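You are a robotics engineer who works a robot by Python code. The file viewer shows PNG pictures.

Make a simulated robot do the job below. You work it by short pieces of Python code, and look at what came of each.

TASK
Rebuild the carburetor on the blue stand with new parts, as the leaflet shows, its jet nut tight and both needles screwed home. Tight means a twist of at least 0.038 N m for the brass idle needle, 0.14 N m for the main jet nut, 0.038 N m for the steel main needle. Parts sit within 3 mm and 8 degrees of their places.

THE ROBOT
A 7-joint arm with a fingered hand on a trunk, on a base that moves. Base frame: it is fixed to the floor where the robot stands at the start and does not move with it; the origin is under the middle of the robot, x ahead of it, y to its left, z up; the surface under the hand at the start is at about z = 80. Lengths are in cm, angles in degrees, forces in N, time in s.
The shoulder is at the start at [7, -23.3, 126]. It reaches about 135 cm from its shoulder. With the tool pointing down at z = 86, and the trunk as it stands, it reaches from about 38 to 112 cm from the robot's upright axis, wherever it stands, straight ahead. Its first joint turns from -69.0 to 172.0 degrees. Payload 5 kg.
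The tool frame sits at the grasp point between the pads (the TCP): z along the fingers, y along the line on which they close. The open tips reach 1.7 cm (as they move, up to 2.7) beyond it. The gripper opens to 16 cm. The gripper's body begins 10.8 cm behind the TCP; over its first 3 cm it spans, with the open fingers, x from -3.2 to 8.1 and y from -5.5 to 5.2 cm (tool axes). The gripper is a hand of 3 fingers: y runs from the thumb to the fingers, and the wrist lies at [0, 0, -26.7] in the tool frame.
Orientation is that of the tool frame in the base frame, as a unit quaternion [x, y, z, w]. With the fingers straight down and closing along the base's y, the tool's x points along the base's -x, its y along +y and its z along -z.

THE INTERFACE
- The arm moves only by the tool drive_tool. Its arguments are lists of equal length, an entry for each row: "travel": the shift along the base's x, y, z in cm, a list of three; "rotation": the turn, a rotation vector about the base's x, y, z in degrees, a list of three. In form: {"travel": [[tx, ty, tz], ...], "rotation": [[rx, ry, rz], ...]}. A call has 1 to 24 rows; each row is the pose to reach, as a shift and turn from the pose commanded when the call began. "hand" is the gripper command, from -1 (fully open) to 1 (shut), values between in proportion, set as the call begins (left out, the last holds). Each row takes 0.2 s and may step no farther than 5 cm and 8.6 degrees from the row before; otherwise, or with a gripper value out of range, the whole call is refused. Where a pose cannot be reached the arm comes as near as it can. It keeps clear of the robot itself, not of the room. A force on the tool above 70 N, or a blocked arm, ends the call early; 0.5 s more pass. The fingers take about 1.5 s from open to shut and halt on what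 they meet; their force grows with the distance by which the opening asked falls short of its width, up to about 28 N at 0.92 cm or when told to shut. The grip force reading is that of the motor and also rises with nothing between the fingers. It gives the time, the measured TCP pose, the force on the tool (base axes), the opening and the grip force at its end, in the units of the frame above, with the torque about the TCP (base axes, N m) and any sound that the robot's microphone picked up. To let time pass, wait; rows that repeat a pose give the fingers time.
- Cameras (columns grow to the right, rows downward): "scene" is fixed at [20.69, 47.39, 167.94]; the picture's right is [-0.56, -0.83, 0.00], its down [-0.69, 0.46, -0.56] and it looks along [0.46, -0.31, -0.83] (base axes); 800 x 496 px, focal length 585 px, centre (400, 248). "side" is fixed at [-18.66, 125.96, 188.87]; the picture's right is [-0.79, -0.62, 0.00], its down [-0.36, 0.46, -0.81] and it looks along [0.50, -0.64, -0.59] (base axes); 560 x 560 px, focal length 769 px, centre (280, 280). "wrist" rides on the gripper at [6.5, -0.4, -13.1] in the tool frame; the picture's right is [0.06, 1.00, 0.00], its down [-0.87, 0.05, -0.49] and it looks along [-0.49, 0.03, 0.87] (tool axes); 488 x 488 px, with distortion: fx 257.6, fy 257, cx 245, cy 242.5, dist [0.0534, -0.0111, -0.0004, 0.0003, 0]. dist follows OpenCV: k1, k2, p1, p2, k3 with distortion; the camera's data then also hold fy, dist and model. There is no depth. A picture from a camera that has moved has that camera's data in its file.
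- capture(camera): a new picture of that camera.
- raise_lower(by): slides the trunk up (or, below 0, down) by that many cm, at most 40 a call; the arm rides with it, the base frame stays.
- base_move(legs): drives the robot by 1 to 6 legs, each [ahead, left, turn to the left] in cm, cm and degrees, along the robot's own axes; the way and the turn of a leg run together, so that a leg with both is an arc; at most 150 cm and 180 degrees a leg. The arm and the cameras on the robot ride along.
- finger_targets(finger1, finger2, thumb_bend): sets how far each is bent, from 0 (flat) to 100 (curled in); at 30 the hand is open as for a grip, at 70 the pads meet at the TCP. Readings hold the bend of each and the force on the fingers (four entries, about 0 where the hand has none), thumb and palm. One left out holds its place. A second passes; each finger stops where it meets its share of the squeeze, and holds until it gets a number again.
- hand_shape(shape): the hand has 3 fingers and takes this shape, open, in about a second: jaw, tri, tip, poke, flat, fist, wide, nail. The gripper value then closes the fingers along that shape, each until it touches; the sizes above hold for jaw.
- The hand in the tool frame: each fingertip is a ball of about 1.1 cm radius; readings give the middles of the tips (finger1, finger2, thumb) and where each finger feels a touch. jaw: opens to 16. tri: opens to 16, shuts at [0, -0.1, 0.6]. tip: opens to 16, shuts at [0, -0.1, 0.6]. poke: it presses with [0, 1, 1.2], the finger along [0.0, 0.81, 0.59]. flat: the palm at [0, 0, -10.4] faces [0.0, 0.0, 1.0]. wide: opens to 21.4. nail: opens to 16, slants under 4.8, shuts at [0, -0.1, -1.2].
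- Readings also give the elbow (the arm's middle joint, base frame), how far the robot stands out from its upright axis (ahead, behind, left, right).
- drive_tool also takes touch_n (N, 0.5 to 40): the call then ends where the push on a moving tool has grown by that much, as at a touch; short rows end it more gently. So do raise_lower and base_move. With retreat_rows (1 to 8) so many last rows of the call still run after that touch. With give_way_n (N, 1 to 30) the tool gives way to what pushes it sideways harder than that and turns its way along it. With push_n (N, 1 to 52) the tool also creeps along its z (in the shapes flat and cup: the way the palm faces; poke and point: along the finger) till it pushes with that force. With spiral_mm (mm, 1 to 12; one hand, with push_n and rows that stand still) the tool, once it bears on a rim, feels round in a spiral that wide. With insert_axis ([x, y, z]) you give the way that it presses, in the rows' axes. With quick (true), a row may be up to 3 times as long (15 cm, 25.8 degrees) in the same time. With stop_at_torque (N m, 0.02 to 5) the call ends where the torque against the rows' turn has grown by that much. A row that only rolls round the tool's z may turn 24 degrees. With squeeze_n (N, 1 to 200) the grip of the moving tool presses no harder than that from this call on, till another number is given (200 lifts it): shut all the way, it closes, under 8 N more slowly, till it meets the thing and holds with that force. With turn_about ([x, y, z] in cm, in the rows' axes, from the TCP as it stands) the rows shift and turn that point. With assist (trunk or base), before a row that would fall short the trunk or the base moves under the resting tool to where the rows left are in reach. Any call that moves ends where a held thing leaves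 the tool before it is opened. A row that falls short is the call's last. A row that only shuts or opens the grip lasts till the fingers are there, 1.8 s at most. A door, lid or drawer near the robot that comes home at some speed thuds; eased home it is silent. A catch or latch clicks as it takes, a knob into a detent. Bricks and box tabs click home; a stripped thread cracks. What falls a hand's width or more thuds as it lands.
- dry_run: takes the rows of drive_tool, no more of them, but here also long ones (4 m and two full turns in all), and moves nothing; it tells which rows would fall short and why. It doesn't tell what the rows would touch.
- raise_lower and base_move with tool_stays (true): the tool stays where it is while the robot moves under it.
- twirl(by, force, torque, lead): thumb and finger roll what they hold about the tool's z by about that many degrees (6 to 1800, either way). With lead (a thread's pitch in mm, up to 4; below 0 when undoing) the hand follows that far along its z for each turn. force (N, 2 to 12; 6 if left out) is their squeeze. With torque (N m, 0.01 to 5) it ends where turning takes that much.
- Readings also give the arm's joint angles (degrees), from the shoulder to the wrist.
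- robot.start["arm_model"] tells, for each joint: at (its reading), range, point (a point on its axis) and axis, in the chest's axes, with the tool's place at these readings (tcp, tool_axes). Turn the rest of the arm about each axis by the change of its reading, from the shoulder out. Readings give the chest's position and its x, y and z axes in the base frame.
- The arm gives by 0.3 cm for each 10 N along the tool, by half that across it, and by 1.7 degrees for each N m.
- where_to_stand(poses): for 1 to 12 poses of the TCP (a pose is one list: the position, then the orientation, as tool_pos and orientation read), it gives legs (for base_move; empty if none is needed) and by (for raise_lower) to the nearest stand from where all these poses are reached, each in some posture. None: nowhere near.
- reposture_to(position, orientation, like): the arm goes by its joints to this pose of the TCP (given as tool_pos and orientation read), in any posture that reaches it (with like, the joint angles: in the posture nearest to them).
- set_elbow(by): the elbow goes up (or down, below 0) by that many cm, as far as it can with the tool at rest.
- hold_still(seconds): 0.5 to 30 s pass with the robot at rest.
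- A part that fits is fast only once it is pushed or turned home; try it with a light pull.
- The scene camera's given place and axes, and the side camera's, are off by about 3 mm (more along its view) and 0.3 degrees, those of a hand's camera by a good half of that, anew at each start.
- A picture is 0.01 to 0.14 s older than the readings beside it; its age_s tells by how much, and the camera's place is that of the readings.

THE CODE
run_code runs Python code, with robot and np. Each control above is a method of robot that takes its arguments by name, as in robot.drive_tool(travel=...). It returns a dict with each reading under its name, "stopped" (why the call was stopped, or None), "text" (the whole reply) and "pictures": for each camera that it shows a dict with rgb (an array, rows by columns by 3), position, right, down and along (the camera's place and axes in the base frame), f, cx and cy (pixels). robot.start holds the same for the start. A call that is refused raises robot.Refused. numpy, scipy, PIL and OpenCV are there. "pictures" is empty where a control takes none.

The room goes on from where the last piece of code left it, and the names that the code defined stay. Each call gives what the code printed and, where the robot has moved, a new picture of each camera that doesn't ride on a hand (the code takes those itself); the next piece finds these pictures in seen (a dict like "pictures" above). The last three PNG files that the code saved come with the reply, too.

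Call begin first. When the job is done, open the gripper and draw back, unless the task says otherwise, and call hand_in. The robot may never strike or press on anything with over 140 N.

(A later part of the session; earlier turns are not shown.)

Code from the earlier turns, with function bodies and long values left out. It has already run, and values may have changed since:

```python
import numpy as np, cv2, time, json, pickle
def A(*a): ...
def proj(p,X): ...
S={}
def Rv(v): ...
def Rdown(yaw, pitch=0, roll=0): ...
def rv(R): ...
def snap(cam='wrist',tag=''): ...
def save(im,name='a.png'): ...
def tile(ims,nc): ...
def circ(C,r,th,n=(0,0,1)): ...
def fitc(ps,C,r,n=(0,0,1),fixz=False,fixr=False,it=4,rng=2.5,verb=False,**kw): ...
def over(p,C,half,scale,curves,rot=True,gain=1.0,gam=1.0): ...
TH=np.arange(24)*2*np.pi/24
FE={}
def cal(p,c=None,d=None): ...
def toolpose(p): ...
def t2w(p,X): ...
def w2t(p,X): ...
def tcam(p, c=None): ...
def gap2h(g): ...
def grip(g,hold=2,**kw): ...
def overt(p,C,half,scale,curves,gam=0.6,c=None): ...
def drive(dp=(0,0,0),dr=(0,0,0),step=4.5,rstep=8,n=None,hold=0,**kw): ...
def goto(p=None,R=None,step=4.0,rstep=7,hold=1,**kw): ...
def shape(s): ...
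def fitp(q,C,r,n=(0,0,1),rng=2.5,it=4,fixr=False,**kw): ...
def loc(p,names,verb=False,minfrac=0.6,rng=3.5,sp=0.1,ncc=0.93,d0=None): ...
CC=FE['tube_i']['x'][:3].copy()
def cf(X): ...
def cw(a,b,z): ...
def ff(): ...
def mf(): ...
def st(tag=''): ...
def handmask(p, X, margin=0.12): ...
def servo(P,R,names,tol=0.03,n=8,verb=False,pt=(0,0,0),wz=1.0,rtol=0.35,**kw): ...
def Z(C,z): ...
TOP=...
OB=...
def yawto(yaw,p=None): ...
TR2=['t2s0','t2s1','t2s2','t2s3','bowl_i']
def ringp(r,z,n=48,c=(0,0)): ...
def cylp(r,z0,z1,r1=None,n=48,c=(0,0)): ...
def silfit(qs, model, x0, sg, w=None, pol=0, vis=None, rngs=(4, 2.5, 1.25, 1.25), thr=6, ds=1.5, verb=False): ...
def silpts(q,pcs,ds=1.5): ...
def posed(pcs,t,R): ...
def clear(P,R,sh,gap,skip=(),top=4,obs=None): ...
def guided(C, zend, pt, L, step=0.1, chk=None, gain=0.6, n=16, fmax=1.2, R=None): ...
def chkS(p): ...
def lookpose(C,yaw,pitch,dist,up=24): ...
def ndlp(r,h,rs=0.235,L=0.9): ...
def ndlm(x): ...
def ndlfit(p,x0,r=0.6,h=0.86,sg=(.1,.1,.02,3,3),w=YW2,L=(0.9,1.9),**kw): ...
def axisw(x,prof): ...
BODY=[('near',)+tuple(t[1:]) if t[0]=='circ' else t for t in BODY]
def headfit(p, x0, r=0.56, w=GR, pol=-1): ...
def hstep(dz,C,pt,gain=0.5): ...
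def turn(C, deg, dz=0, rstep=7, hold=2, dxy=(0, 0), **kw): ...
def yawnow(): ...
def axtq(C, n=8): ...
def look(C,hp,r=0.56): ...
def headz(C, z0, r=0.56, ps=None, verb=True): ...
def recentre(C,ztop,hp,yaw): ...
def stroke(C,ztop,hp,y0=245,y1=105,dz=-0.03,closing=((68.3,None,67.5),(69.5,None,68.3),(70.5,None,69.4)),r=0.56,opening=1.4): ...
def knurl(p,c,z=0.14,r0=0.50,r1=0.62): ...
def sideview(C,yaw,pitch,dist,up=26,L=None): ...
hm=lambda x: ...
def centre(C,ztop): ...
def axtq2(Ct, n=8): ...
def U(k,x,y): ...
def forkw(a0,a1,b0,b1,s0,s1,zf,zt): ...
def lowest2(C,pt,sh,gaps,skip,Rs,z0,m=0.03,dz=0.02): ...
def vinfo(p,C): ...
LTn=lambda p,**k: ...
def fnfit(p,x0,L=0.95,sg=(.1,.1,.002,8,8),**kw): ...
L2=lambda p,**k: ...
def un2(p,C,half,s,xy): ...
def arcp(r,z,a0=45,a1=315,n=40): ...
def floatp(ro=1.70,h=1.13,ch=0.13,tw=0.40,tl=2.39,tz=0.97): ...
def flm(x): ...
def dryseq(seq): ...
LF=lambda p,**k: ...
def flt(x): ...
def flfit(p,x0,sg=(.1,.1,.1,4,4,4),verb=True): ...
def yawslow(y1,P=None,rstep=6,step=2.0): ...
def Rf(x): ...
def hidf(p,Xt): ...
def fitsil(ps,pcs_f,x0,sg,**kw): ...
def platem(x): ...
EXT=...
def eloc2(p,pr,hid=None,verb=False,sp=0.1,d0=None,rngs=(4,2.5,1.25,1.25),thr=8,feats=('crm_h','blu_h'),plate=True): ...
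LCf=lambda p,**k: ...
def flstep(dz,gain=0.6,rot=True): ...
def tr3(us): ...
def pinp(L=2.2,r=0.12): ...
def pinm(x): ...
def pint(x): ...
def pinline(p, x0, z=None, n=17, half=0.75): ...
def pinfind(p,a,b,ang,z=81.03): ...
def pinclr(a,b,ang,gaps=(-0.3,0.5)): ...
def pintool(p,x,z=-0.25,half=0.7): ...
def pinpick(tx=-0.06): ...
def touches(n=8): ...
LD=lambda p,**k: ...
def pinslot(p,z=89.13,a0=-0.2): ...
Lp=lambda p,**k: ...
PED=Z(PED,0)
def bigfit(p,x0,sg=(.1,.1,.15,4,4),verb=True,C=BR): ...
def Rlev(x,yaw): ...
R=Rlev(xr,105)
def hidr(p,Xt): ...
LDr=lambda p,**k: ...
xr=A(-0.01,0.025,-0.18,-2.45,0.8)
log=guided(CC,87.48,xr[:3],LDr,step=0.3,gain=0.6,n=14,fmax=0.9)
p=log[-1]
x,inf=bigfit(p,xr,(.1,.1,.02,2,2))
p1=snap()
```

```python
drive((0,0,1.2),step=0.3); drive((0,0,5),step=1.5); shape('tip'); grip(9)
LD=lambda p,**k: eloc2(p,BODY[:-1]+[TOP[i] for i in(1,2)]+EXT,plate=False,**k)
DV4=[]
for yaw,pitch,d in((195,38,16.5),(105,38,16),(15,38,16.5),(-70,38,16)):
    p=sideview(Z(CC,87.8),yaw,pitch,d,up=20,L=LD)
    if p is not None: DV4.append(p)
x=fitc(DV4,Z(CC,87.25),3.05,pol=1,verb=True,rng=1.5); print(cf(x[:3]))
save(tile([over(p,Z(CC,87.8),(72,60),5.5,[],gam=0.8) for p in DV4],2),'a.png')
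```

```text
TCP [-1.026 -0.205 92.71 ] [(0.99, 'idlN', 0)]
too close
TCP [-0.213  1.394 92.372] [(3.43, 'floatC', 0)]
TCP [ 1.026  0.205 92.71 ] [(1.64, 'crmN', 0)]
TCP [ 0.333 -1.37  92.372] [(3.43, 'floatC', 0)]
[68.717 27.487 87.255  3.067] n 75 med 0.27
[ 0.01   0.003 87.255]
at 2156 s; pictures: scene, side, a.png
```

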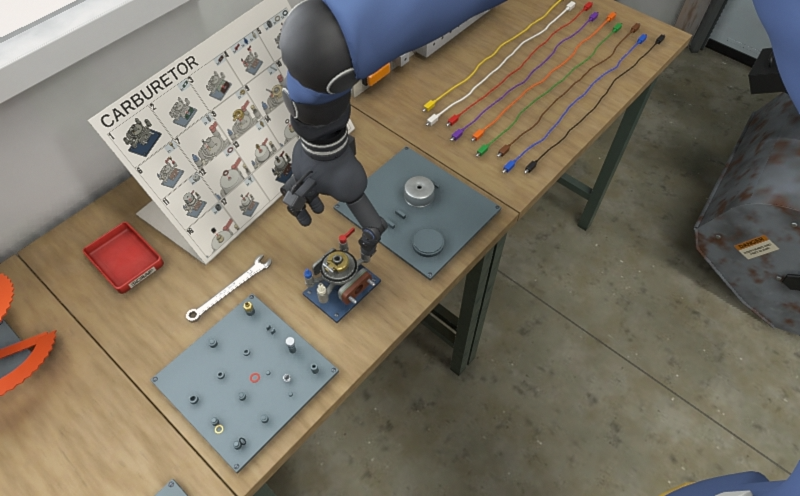

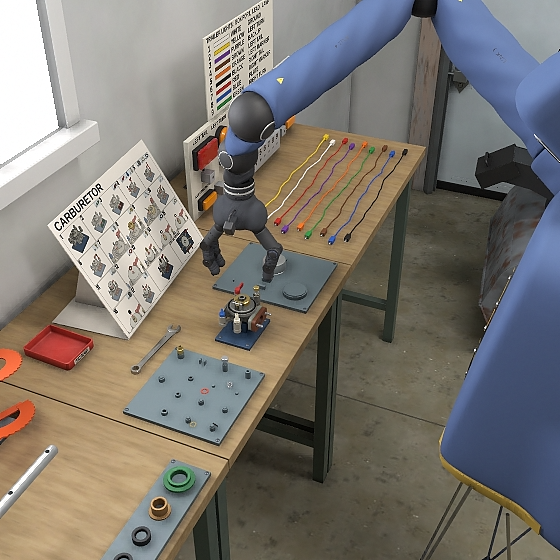

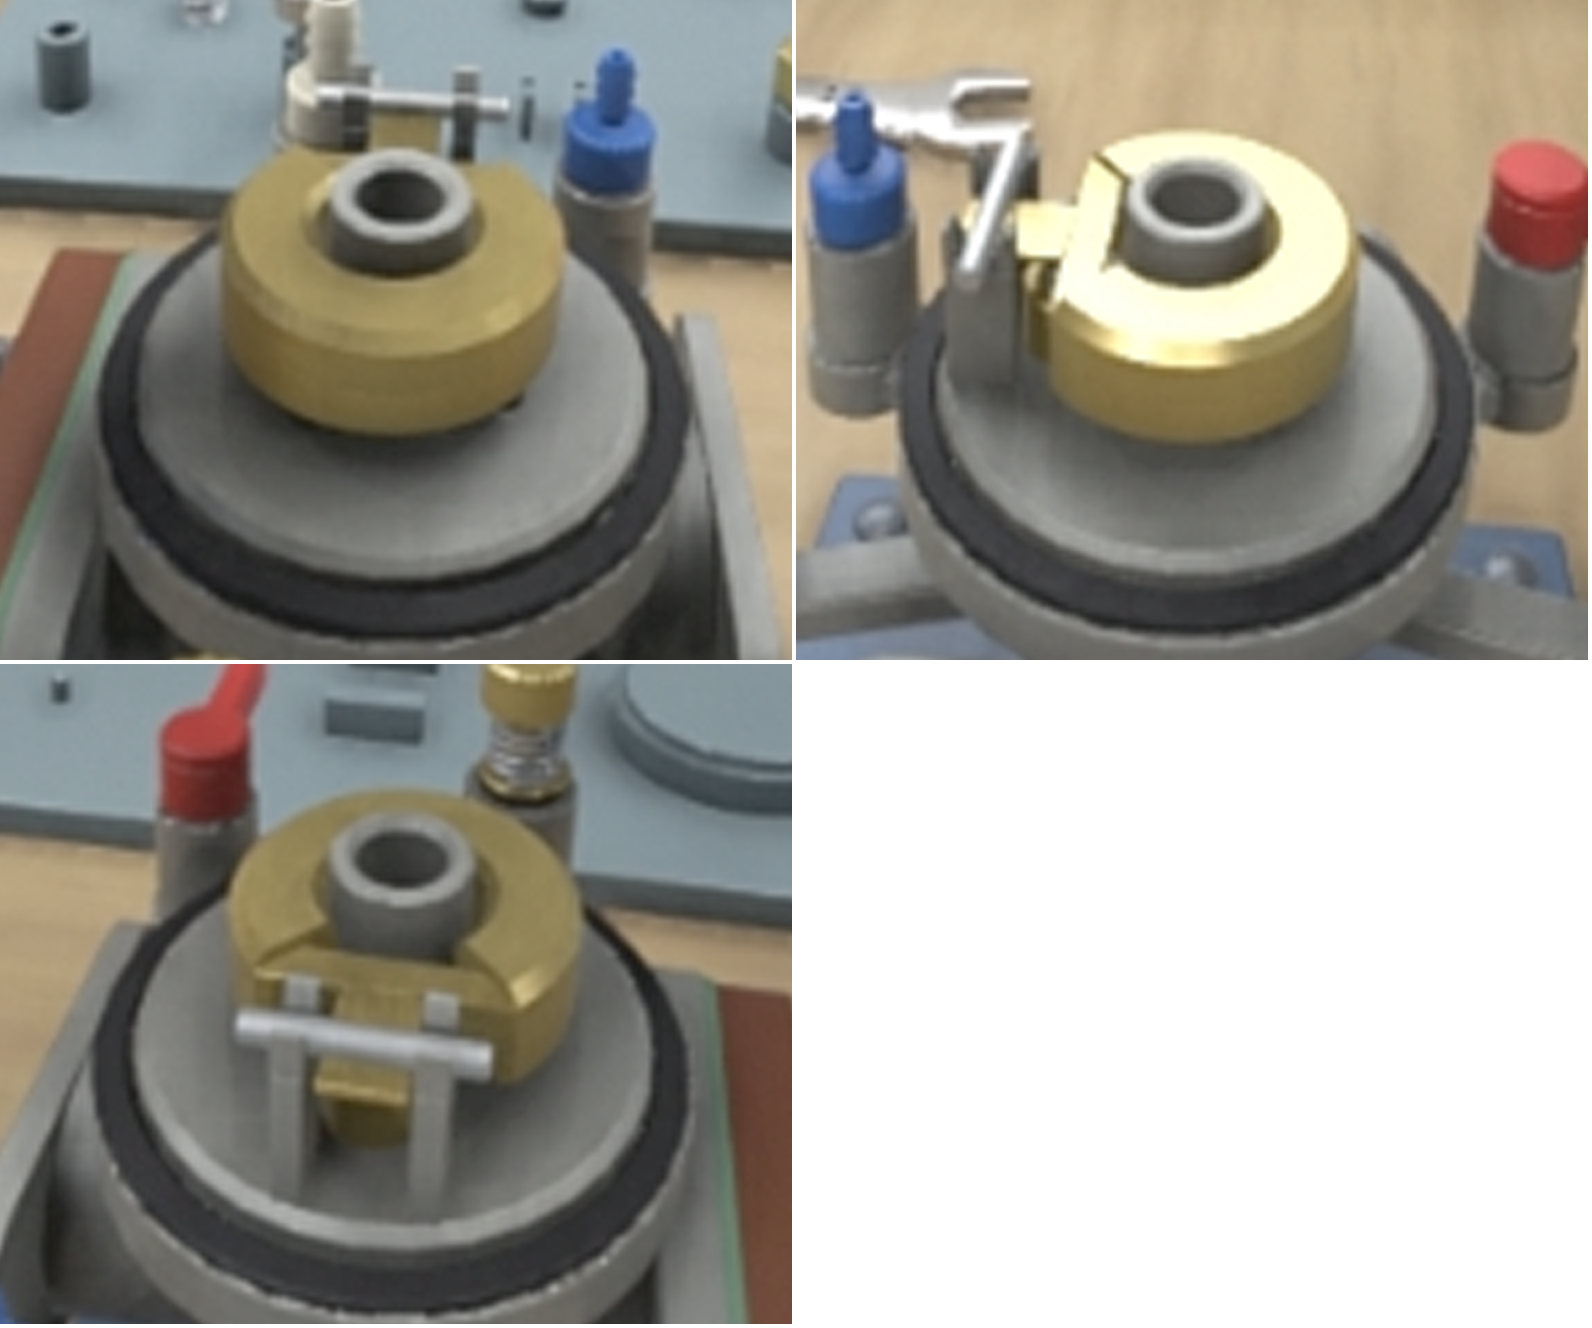

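```python
BWc=Z(FE['bowl_i']['x'][:3],0); OB['ringC']=('cyl',Z(CC,0),3.07,87.3,87)
L2=lambda p,**k: loc(p,TR2,minfrac=0.6,**k)
BV=[]
for yaw,pitch,d in((-70,30,17.0),(15,30,17.0),(105,30,17.0)):
    p=sideview(Z(BWc,82.3),yaw,pitch,d,up=20,L=L2)
    if p is not None: BV.append(p); L2(p,verb=True)
def bowlp(r=2.72,h=2.45,rl=2.87,tl=0.1,ch=0.1): return [np.r_[ringp(r,0,72),ringp(r,h-ch,72),ringp(r-ch,h,72)],cylp(rl,0,tl,n=72)]
def bwm(x): return posed(bowlp(*x[3:]),x[:3],np.eye(3))
xbw,inf=silfit([cal(q) for q in BV],bwm,np.r_[Z(BWc,80.92),2.72,2.45,2.87,0.1,0.1],[.05,.05,0,.08,.08,.1,.05,.05],w=None,rngs=(2.5,1.25,1.25),verb=True); print(cf(xbw[:3]))
save(tile([over(q,Z(BWc,82.2),(66,62),6,[X],gam=0.8) for q,X in zip(BV,inf['X'])],2),'a.png')
```

```text
TCP [  3.309 -25.321  87.406] [(2.98, 'bowl', 0)]
loc [ 0.15  -0.018  0.037  0.018 -0.028 -0.021] sd [0.021 0.017 0.024] t2s3:0.03 bowl_i:0.03
TCP [  4.369 -23.76   87.406] [(2.94, 'barR', 0)]
loc [ 0.023  0.052  0.021  0.005 -0.004  0.003] sd [0.058 0.024 0.066] bowl_i:0.00
TCP [  2.785 -22.581  87.406] [(2.98, 'bowl', 0)]
loc [-0.008  0.089  0.05   0.012  0.002 -0.001] sd [0.024 0.058 0.065] bowl_i:0.01
silfit [77.654  5.047 80.92   2.707  2.534  2.875  0.275  0.061] 
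  sd [0.001 0.001 0.    0.003 0.031 0.001 0.025 0.032] n 587 inl 480 med 0.17
[  2.989 -23.967  80.92 ]
at 2183 s; pictures: scene, side, a.png
```

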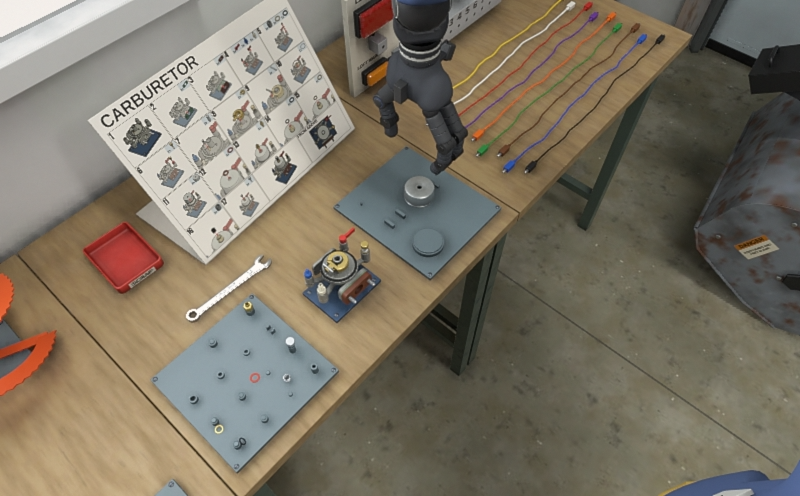

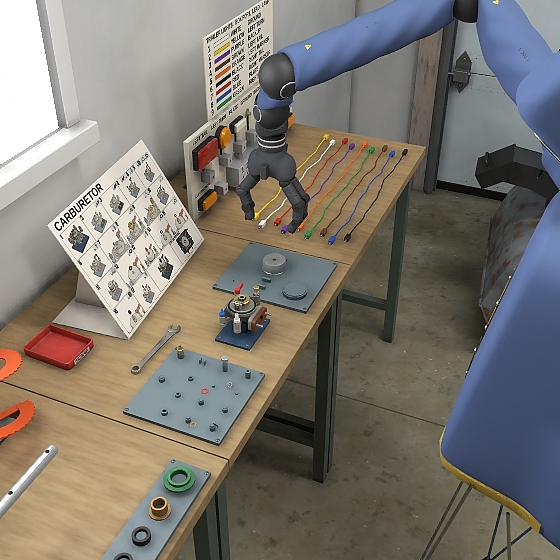

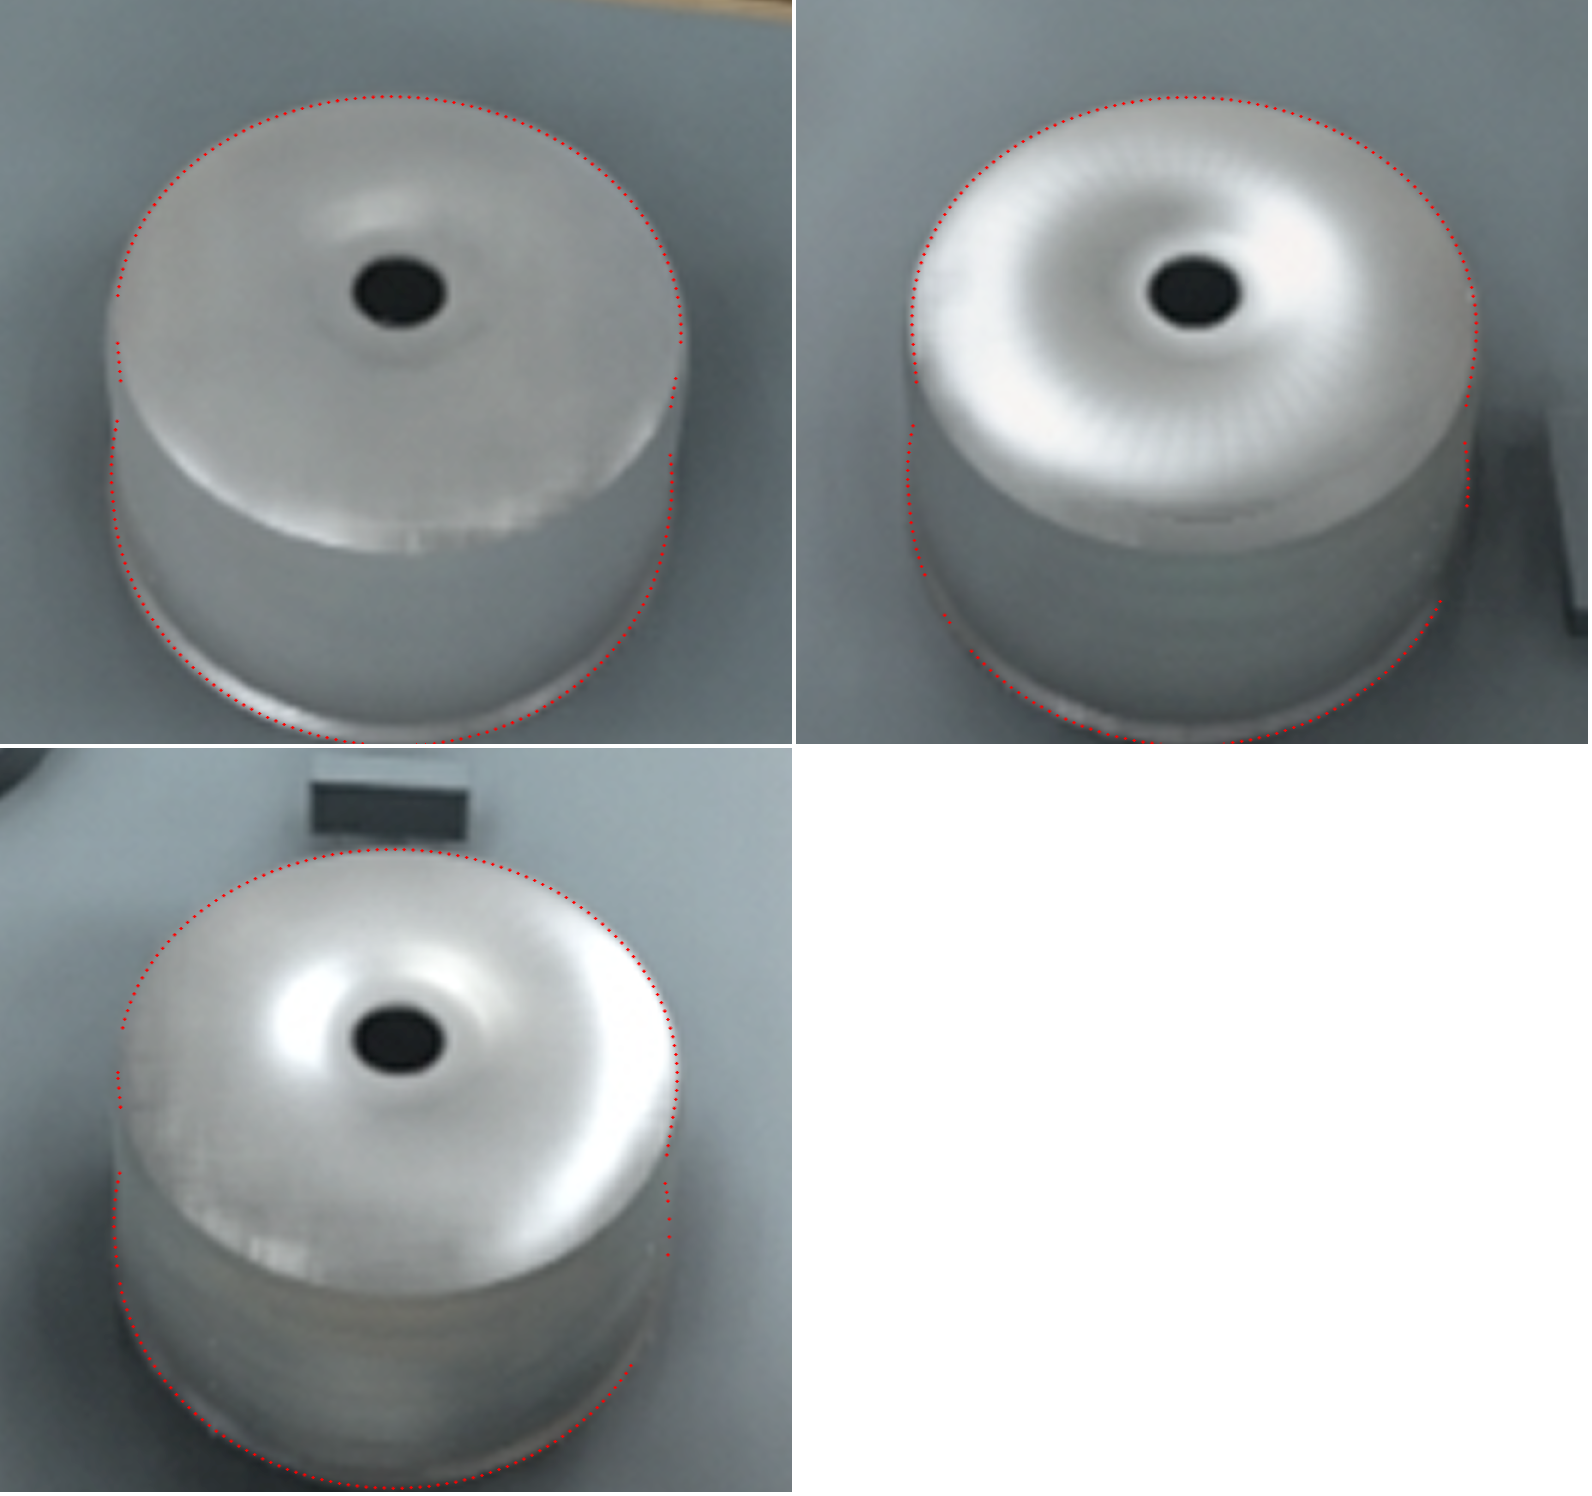

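```python
def bowlp(r=2.83,h=2.55,rl=2.95,tl=0.12,ch=0.4):
    return [np.concatenate([ringp(r,0,72)]+[ringp(r-ch+ch*np.cos(t),h-ch+ch*np.sin(t),72) for t in np.radians([0,22,45,68,90])]),cylp(rl,0,tl,n=72)]
xbw,inf=silfit([cal(q) for q in BV],bwm,np.r_[Z(BWc,80.92),2.83,2.55,2.95,0.1,0.45],[.03,.03,0,.05,.08,.05,.03,.15],w=None,rngs=(1.5,1.25,1.25),verb=True)
save(tile([over(q,Z(BWc,82.1),(66,66),5.5,[X],gam=0.8) for q,X in zip(BV[::2],inf['X'][::2])],2),'b.png')
pb_=A(0,0.16,2.1); R=Rdown(105)
print(clear(Z(BWc,80.92)-R@pb_,R,'tip',6.3,skip=('bowl',),top=3),clear(Z(CC,87.29)-R@pb_,R,'tip',5.3,top=3),clear(Z(CC,87.29)-R@pb_,R,'tip',6.3,top=3))
grip(6.3); yawto(105,Z(BWc,88)-R@pb_); goto(Z(BWc,84)-R@pb_,R,step=2)
BWP=bwm(xbw)
def LB(p,**k):
    n=loc(p,TR2,minfrac=0.6,**k); return n+1
p=servo(Z(BWc,83.5),R,LB,pt=pb_,tol=0.05,wz=0.3,n=3); LB(p,verb=True)
log=guided(BWc,80.98,pb_,LB,step=0.6,gain=0.7,n=7,fmax=0.35); p0_=log[-1]; st(); LB(p0_,verb=True)
save(over(p0_,Z(BWc,82.2),(150,110),4.6,[silpts(cal(p0_),BWP,3)],gam=0.8),'a.png')
```

```text
silfit [77.654  5.047 80.92   2.817  2.696  2.875  0.144  0.564] 
  sd [0.001 0.001 0.    0.002 0.016 0.001 0.026 0.027] n 601 inl 492 med 0.17
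[(0.27, 'tray2', 0), (0.92, 'bench', 0), (2.31, 'bar3', 0)] [(0.63, 'ringC', 0), (0.68, 'deck', 0), (0.72, 'rim', 0)] [(0.89, 'ringC', 0), (1.02, 'rim', 0), (1.04, 'deck', 0)]
servo end [0.016 0.025 0.008] [-0.127 -0.069 -0.035] it 1 n 4
loc [ 0.029  0.007 -0.014 -0.052  0.025 -0.07 ] sd [0.022 0.013 0.013] t2s0:0.04 t2s1:0.05 bowl_i:0.86
z 83.49 e [0.015 0.025] ff [0.1 0.  0. ] F [-0.7, -0.2, 0.8]  
z 82.78 e [-0.024  0.084] ff [0. 0. 0.] F [-0.01, 0.17, -0.07]  
z 82.24 e [-0.075 -0.059] ff [0.  0.1 0.1] F [-0.11, -0.12, -0.21]  
z 81.64 e [0.037 0.004] ff [0.  0.1 0.1] F [0.32, 0.19, -0.06]  
z 81.05 e [0.035 0.047] ff [0. 0. 0.] F [-0.27, 0.28, 0.18]  
z 81.04 e [-0.015 -0.029] ff [0.1 0.1 0.1] F [0.01, -0.01, 0.08]  
z 80.99 e [-0.025  0.012] ff [0. 0. 0.] F [0.55, 0.15, -0.03]  
 z 83.09 gap 6.28 gf 0.0 ff [0.0, 0.0, 0.0, 0.0, 0.0, 0.0] F [0.55, 0.15, -0.03] T [0.02, 0.0, 0.01] tips [[1.45, 4.2, 0.56], [-1.48, 4.18, 0.6], [0.03, -4.33, 0.51]]  
loc [-0.041 -0.083 -0.099 -0.121  0.041 -0.062] sd [0.02  0.011 0.011] t2s0:0.09 t2s1:0.05 bowl_i:1.02
at 2192 s; pictures: scene, side, b.png, a.png
```

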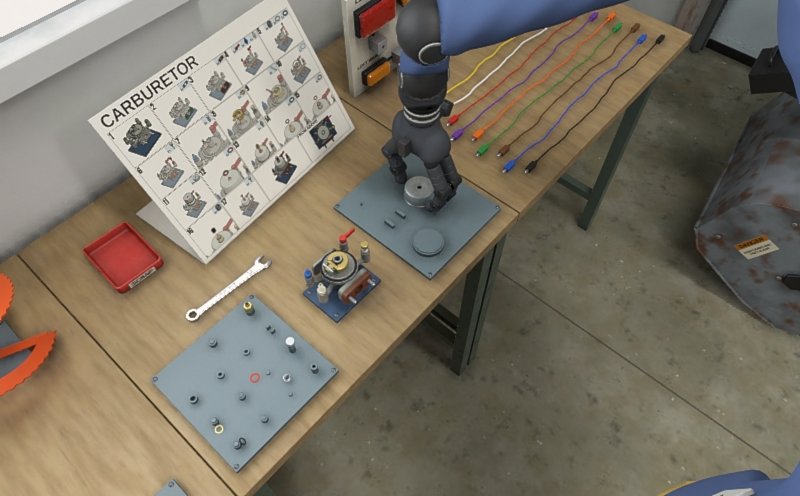

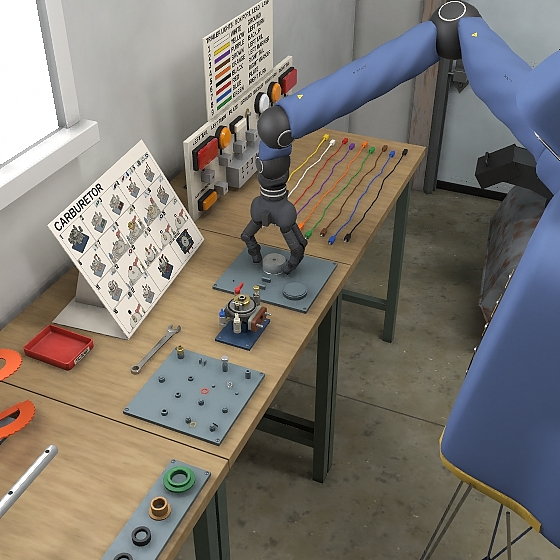

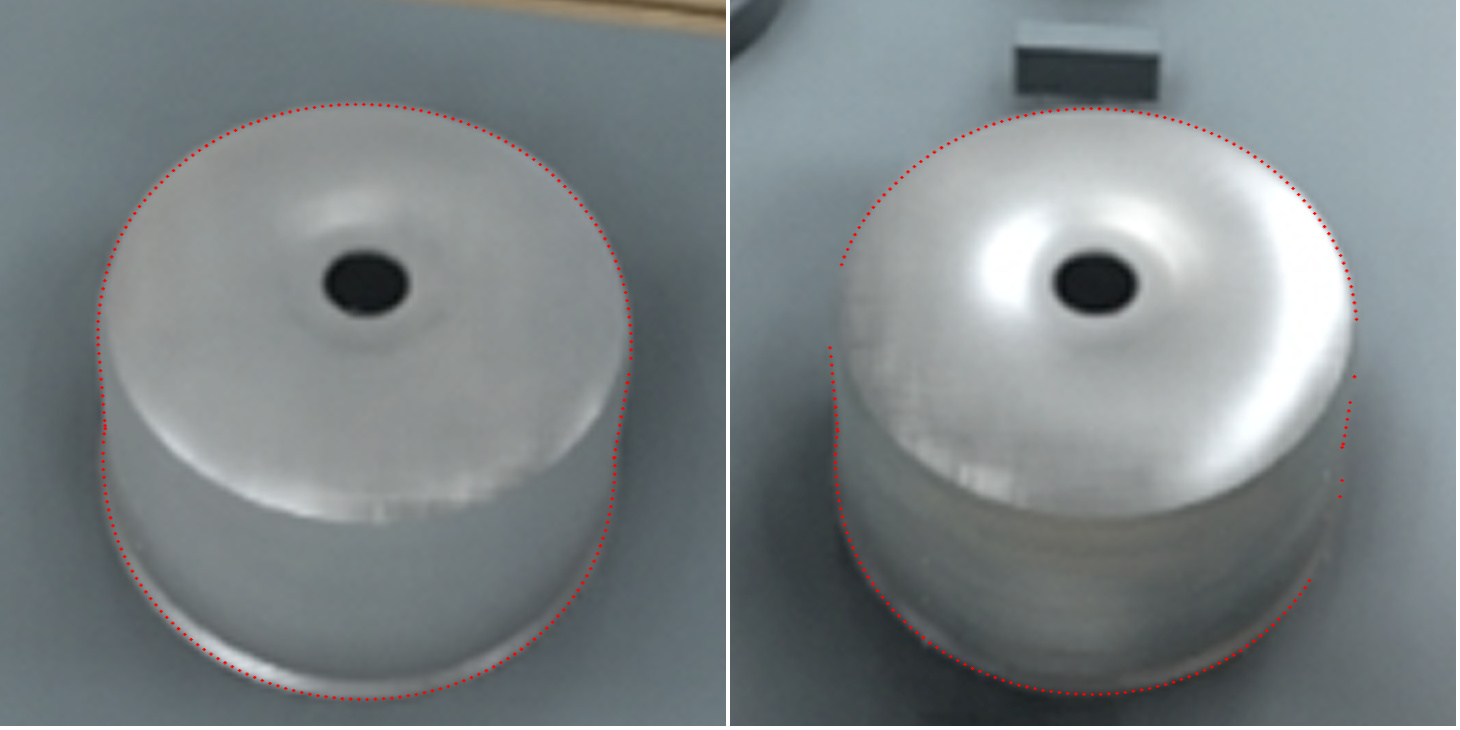

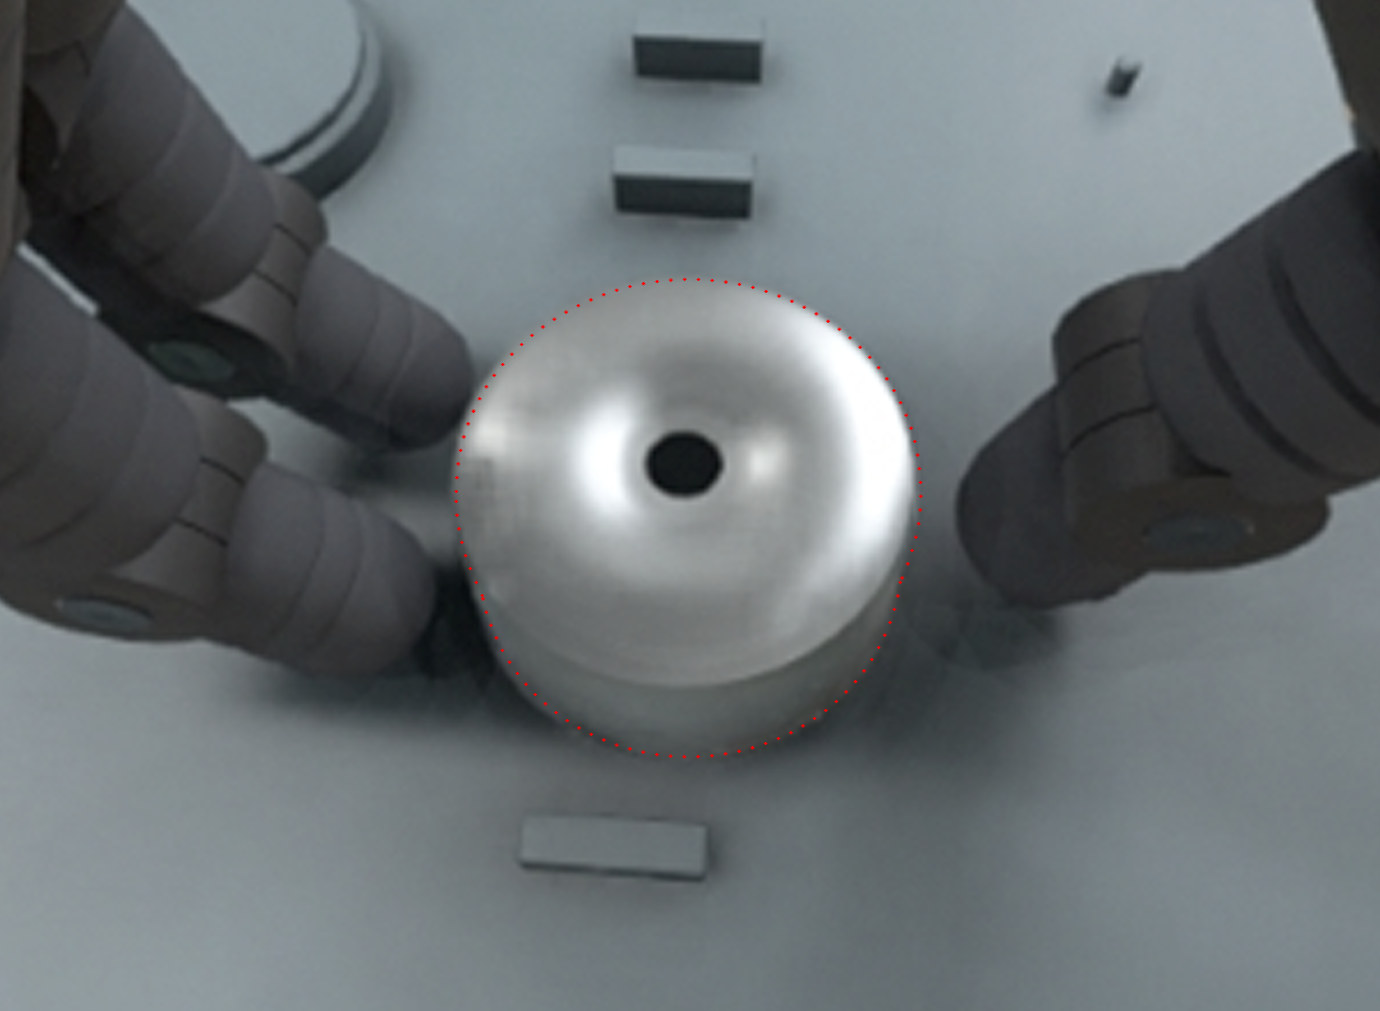

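```python
drive(hand=1,hold=6,squeeze_n=8); st(); p1=snap(); LB(p1)
BWB=bowlp(*xbw[3:]); RZ0=np.diag([-1.,1,-1])
def bwt(x): return posed(BWB,x[:3],Rv([x[3],x[4],0])@RZ0)
def bwfit(p,x0,sg=(.1,.1,.1,2,2),verb=True):
    x,inf=silfit([tcam(p)],bwt,x0,sg,w=None,vis=lambda k,X:~handmask(p,X,0.15),rngs=(2.5,1.25,1.25),verb=False)
    H=x[:3]+Rv([x[3],x[4],0])@A(0,0,-2.43); y,g=fitp(tcam(p),H,0.447,pol=1,rng=2)
    if verb: print('bowl',x,'sd',inf['sd'],'inl',inf['inl'],'/',inf['n'],'hole model',H,'seen',y,g)
    return x,y,inf
print('level in tool',rv(toolpose(p1)[1].T@Rdown(105)), 'tray z',w2t(p1,Z(BWc,80.92)))
xa,ha,inf=bwfit(p1,A(0,0.12,2.05,0,0),(.1,.1,.1,.3,.3))
drive((0,0,0.6),step=0.3,hold=2); st(); p2=snap(); xb_,hb,inf2=bwfit(p2,xa,(.1,.1,.02,1,1))
save(tile([overt(q,A(0,0,0.8),(75,62),5.2,[i['X'][0]],gam=0.8) for q,i in((p1,inf),(p2,inf2))],2),'a.png')
```

```text
z 83.09 gap 4.99 gf 8.1 ff [3.5, 4.2, 0.0, 0.0, 7.9, 0.0] F [-0.05, 0.0, 0.1] T [0.0, 0.0, 0.01] tips [[1.47, 3.53, 0.61], [-1.51, 3.57, 0.61], [0.04, -3.73, 0.52]]  {'touch': [[1.05, 2.78, 0.62], [-1.16, 2.7, 0.64], [0.08, -2.64, 0.47]]}
level in tool [-0.029  0.287  0.122] tray z [-0.028  0.175  2.158]
bowl [ 0.092  0.168  1.99  -0.131  0.26 ] sd [0.005 0.004 0.008 0.214 0.279] inl 113 / 180 hole model [ 0.081  0.162 -0.44 ] seen [ 0.045  0.167 -0.44   0.449] 1.0
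 z 83.56 gap 4.99 gf 8.0 ff [3.6, 4.2, 0.0, 0.1, 7.9, 0.0] F [0.34, -0.13, -0.34] T [-0.03, 0.03, 0.03] tips [[1.47, 3.53, 0.61], [-1.51, 3.57, 0.61], [0.04, -3.73, 0.52]]  {'touch': [[1.06, 2.77, 0.65], [-1.21, 2.71, 0.6], [0.13, -2.6, 0.54]]}
bowl [ 0.102  0.176  1.996 -0.775  2.006] sd [0.006 0.005 0.007 0.268 0.504] inl 152 / 176 hole model [ 0.017  0.144 -0.432] seen [ 0.039  0.167 -0.432  0.452] 1.0
at 2195 s; pictures: scene, side, a.png
```

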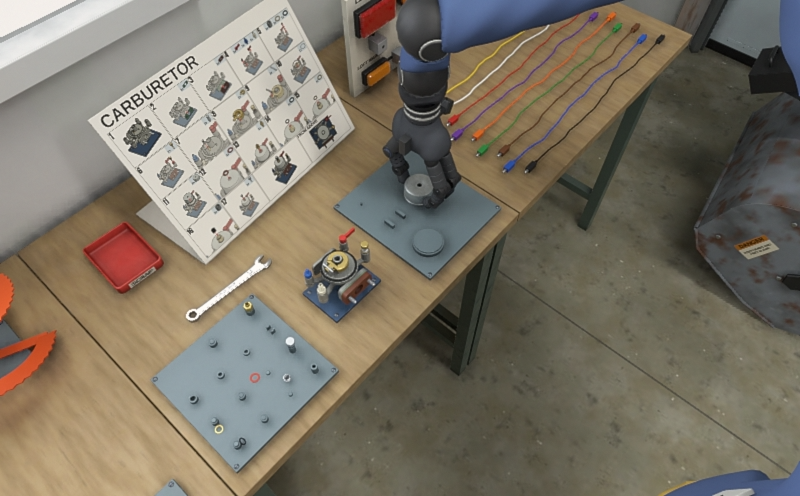

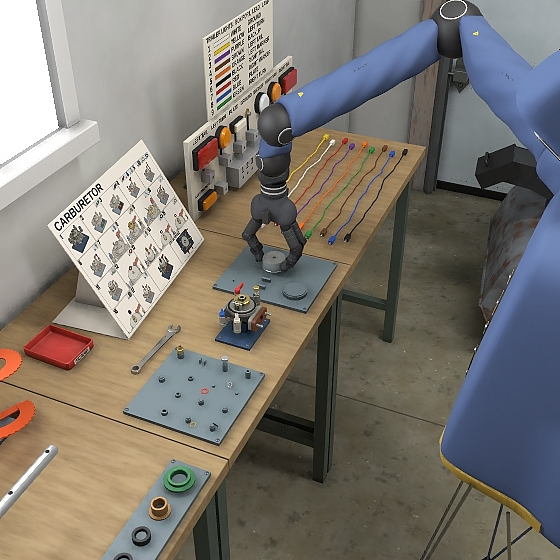

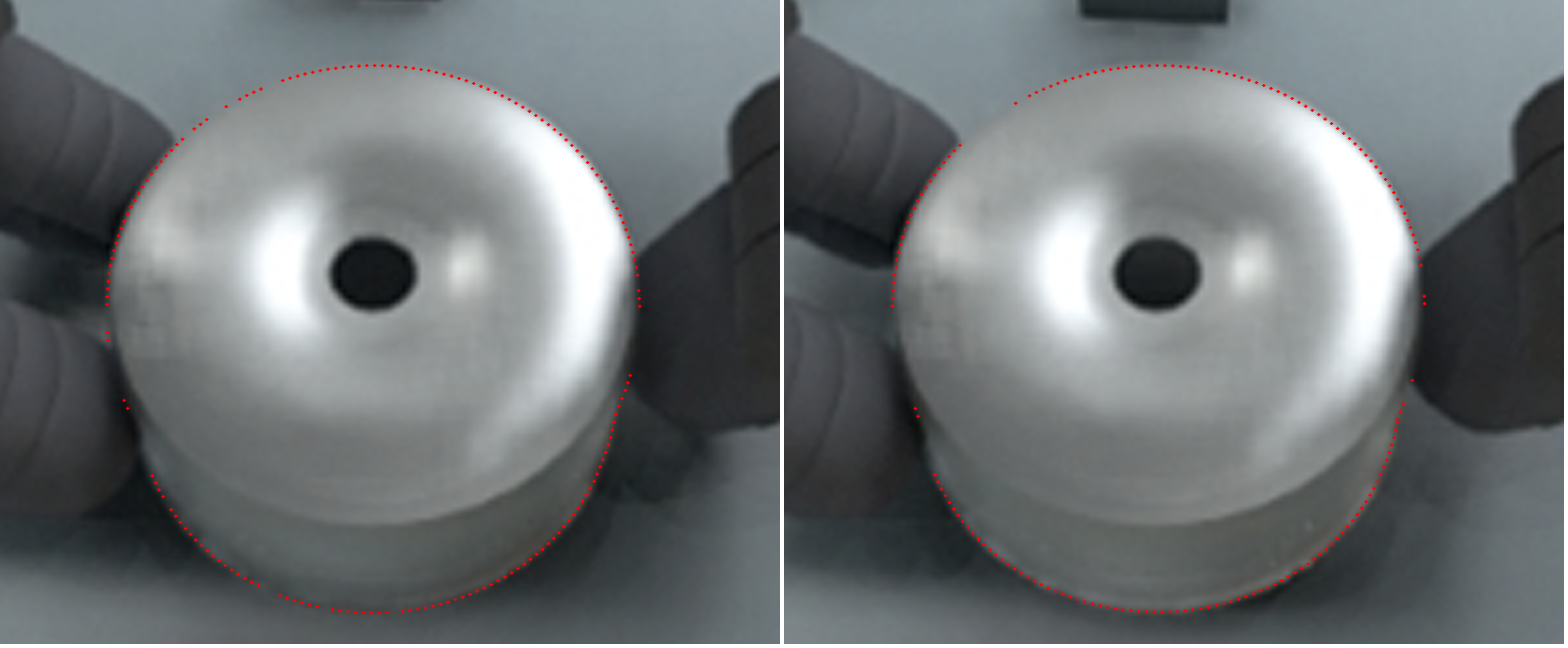

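```python
del OB['bowl']; TR2.remove('bowl_i')
pb_=A(0.0,0.165,2.09); xbt=np.r_[pb_,0,0]
drive((0,0,3),step=1); goto(Z(S['cp'],96),None,step=2.5)
R=Rdown(-72); yawslow(-72,Z(CC,93.9)-R@pb_,rstep=7,step=3); st()
def hidb(p,Xt):
    q=tcam(p); uv=proj(q,Xt); H=cv2.convexHull(proj(q,np.concatenate(bwt(xbt))).astype(np.float32))
    return np.array([cv2.pointPolygonTest(H,(float(u[0]),float(u[1])),True)>-2.5 for u in uv])
RNG=[('near',Z(CC,87.255),3.067)]
LDb=lambda p,**k: eloc2(p,BODY[:-1]+RNG+EXT,plate=False,hid=hidb,**k)
goto(Z(CC,90.5)-R@pb_,R,step=1)
p=servo(Z(CC,90.1),R,LDb,pt=pb_,tol=0.035,wz=0.3,n=5,verb=True); LDb(p,verb=True); bwfit(p,xbt,(.05,.05,.02,1,1)); st()
save(over(p,Z(CC,89),(170,150),4.2,[p['eX'],p['eXbad']],gam=0.8),'a.png')
```

```text
z 95.87 gap 4.99 gf 7.9 ff [3.5, 4.3, 0.1, 0.0, 7.9, 0.1] F [1.0, -0.3, -0.7] T [-0.02, 0.0, -0.01] tips [[1.47, 3.53, 0.61], [-1.51, 3.57, 0.61], [0.04, -3.73, 0.52]]  {'touch': [[1.13, 2.82, 0.61], [-1.25, 2.62, 0.56], [0.07, -2.65, 0.51]]}
 servo [-0.073  0.125 -0.302] [ 0.035 -0.218 -0.152] 8
 servo [ 0.042 -0.029  0.02 ] [ 0.017 -0.184 -0.119] 8
 servo [ 0.031 -0.02  -0.022] [-0.006 -0.139 -0.102] 7
 servo [ 0.028 -0.023 -0.021] [-0.018 -0.137 -0.118] 7
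 servo [ 0.005  0.02  -0.09 ] [-0.024 -0.137 -0.136] 7
servo end [ 0.005  0.02  -0.09 ] [-0.024 -0.137 -0.136] it 4 n 7
eloc [-0.     0.042  0.069 -0.004  0.034 -0.05 ] sd [0.017 0.016 0.017] n 83 inl 56 med 0.21 [np.float64(0.06), np.float64(0.08)]
bowl [ 0.085  0.18   1.998 -1.426  2.864] sd [0.006 0.004 0.007 0.202 0.402] inl 143 / 171 hole model [-0.036  0.12  -0.428] seen [ 0.04   0.201 -0.428  0.48 ] 0.9375
 z 92.16 gap 4.96 gf 8.6 ff [2.9, 4.4, 0.0, 0.0, 7.4, 0.0] F [0.5, -0.6, 1.0] T [0.0, 0.03, 0.0] tips [[1.45, 3.58, 0.6], [-1.51, 3.57, 0.61], [-0.03, -3.61, 0.55]]  {'touch': [[1.09, 2.83, 0.67], [-1.21, 2.69, 0.62], [0.03, -2.65, 0.43]]}
at 2207 s; pictures: scene, side, a.png
```

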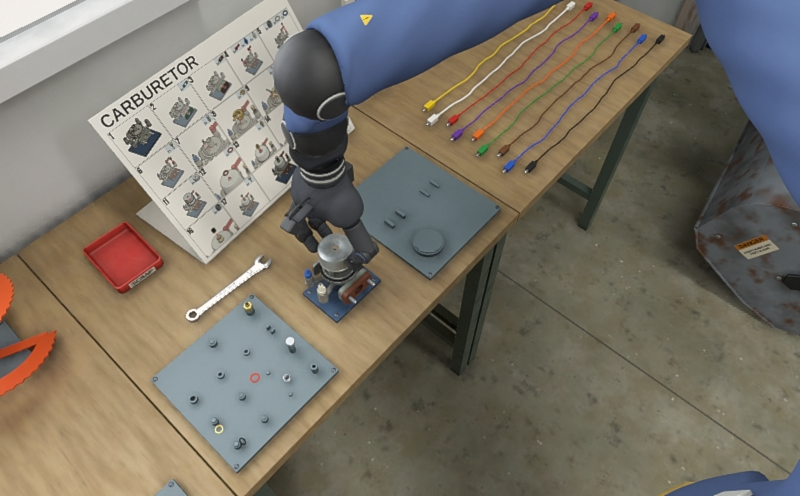

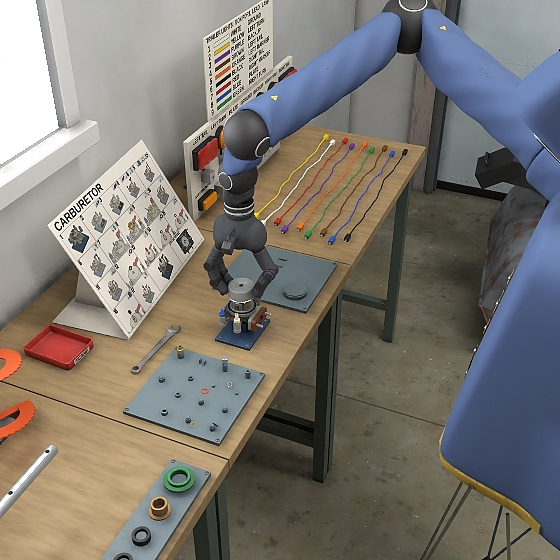

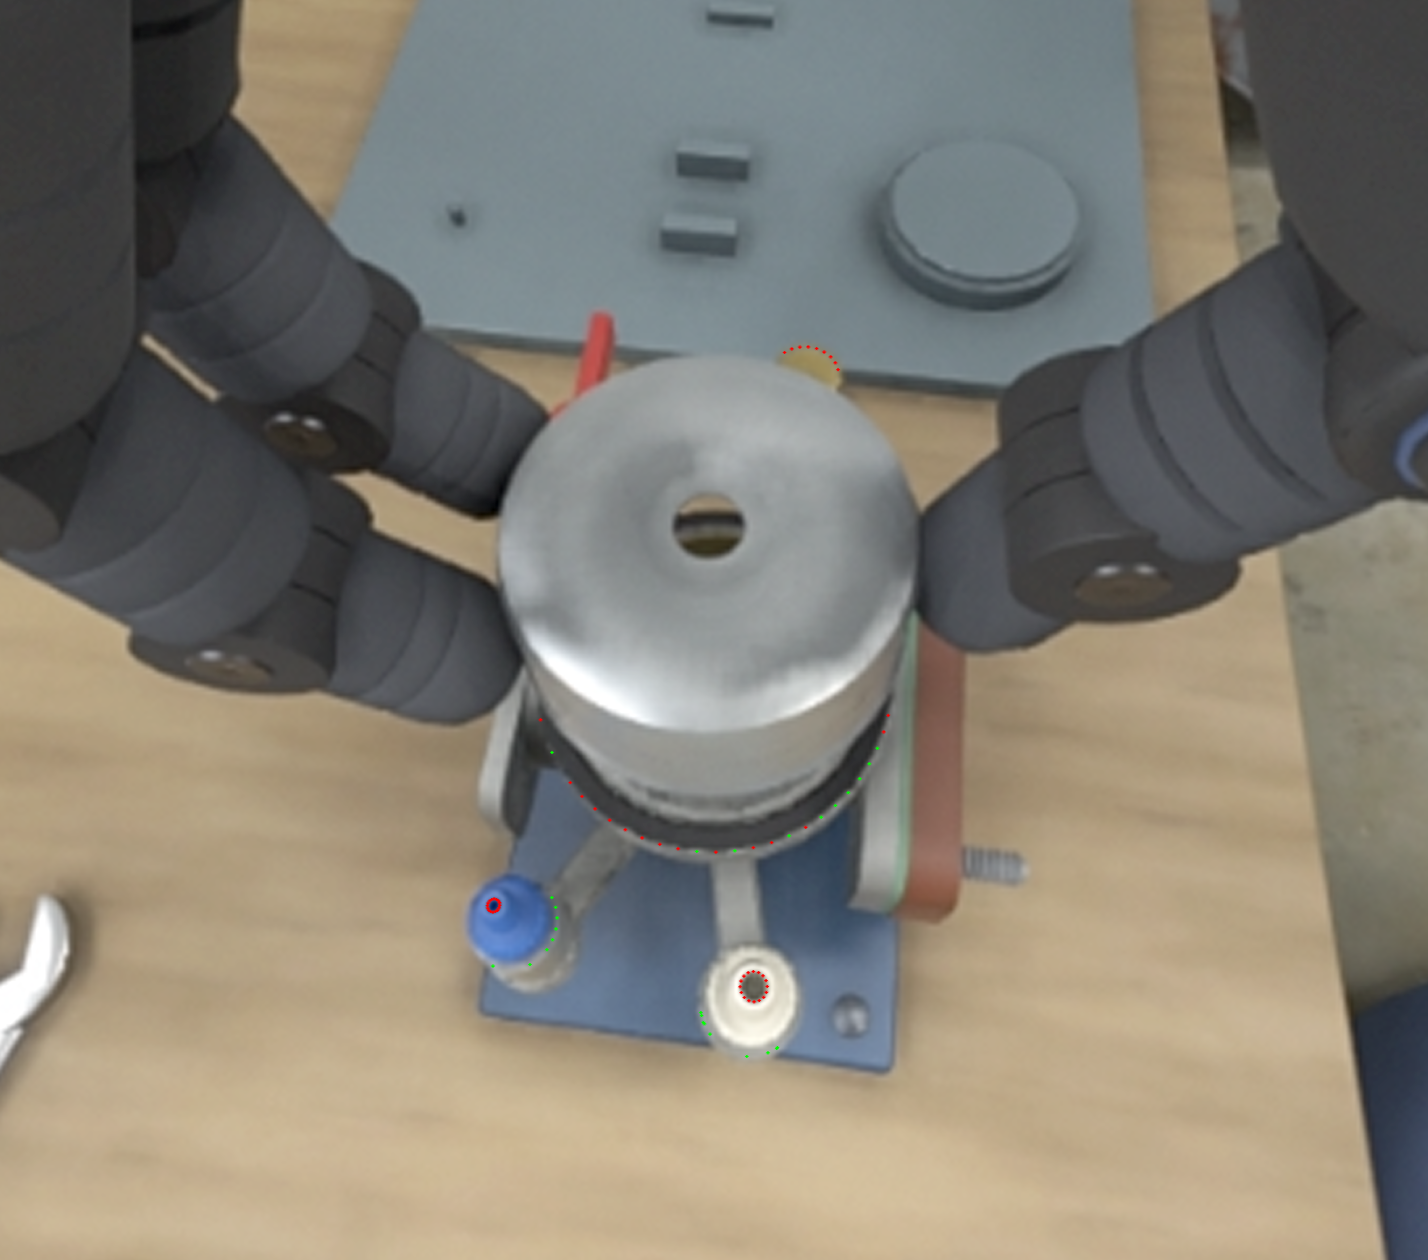

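```python
pb_=A(0.0,0.195,2.09); xbt=np.r_[pb_,0,0]
chk=lambda p:(mf()[2]>1.5 or np.linalg.norm(mf()[:2])>2,'')
log=guided(cw(0,0.04,0),88.0,pb_,LDb,step=0.25,gain=0.6,n=12,fmax=1.5,chk=chk)
if not chk(None)[0]:
    log=guided(CC,87.2,pb_,LDb,step=0.11,gain=0.5,n=12,fmax=1.5,chk=chk)
p=log[-1]; st(); bwfit(p,xbt,(.05,.05,.02,1,1))
save(over(p,Z(CC,88.3),(110,100),6,[],gam=0.8),'a.png')
```

```text
z 90.20 e [-0.034  0.049] ff [2.9 4.4 7.4] F [0.5, -0.6, 1.0]  
z 89.85 e [-0.096  0.013] ff [2.9 4.5 7.4] F [0.09, -0.13, -0.26]  
z 89.63 e [-0.029 -0.007] ff [3.1 4.5 7.4] F [0.12, -0.33, -0.57]  
z 89.35 e [0.017 0.012] ff [3.  4.4 7.3] F [-0.01, -0.19, -0.55]  
z 89.11 e [0.071 0.003] ff [3.8 4.2 8.1] F [-0.09, 0.1, -0.22]  
z 88.85 e [-0.025 -0.004] ff [3.9 4.1 8. ] F [-0.07, 0.03, 0.19]  
z 88.61 e [-0.048  0.029] ff [3.9 4.2 8. ] F [-0.07, -0.06, 0.21]  
z 88.38 e [-0.029 -0.074] ff [3.8 4.2 8.1] F [0.05, -0.24, -0.18]  
z 88.16 e [0.016 0.055] ff [3.8 4.2 7.8] F [0.01, 0.14, -0.28]  
z 87.99 e [ 0.028 -0.016] ff [3.8 4.2 8.2] F [0.23, -0.11, -0.58]  
z 87.99 e [ 0.038 -0.054] ff [3.8 4.2 8.2] F [0.23, -0.11, -0.58]  
z 87.84 e [ 0.019 -0.009] ff [3.8 4.2 8.1] F [0.17, -0.36, -0.16]  
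z 87.73 e [0.01  0.022] ff [3.9 4.1 8. ] F [0.07, 0.01, -0.18]  
z 87.62 e [ 0.008 -0.043] ff [3.8 4.2 8. ] F [-0.06, -0.49, -0.63]  
z 87.48 e [-0.006  0.   ] ff [3.9 4.1 8. ] F [0.32, 0.09, -0.1]  
z 87.38 e [-0.009 -0.071] ff [3.8 4.6 8.3] F [0.03, -0.48, 0.39]  
z 87.35 e [-0.045 -0.043] ff [4.4 4.1 7.5] F [0.17, 0.31, 1.65]  
 z 89.44 gap 4.95 gf 7.9 ff [4.4, 4.1, 0.0, 0.0, 7.5, 0.0] F [0.17, 0.31, 1.65] T [-0.04, 0.02, -0.02] tips [[1.47, 3.47, 0.53], [-1.51, 3.57, 0.61], [-0.03, -3.72, 0.49]]  {'touch': [[1.14, 2.76, 0.54], [-1.2, 2.68, 0.57], [-0.02, -2.74, 0.52]]}
bowl [ 0.085  0.135  1.972 -0.027  1.585] sd [0.006 0.004 0.007 0.237 0.437] inl 146 / 183 hole model [ 0.018  0.134 -0.457] seen [ 0.038  0.137 -0.457  0.467] 0.96875
at 2218 s; pictures: scene, side, a.png
```

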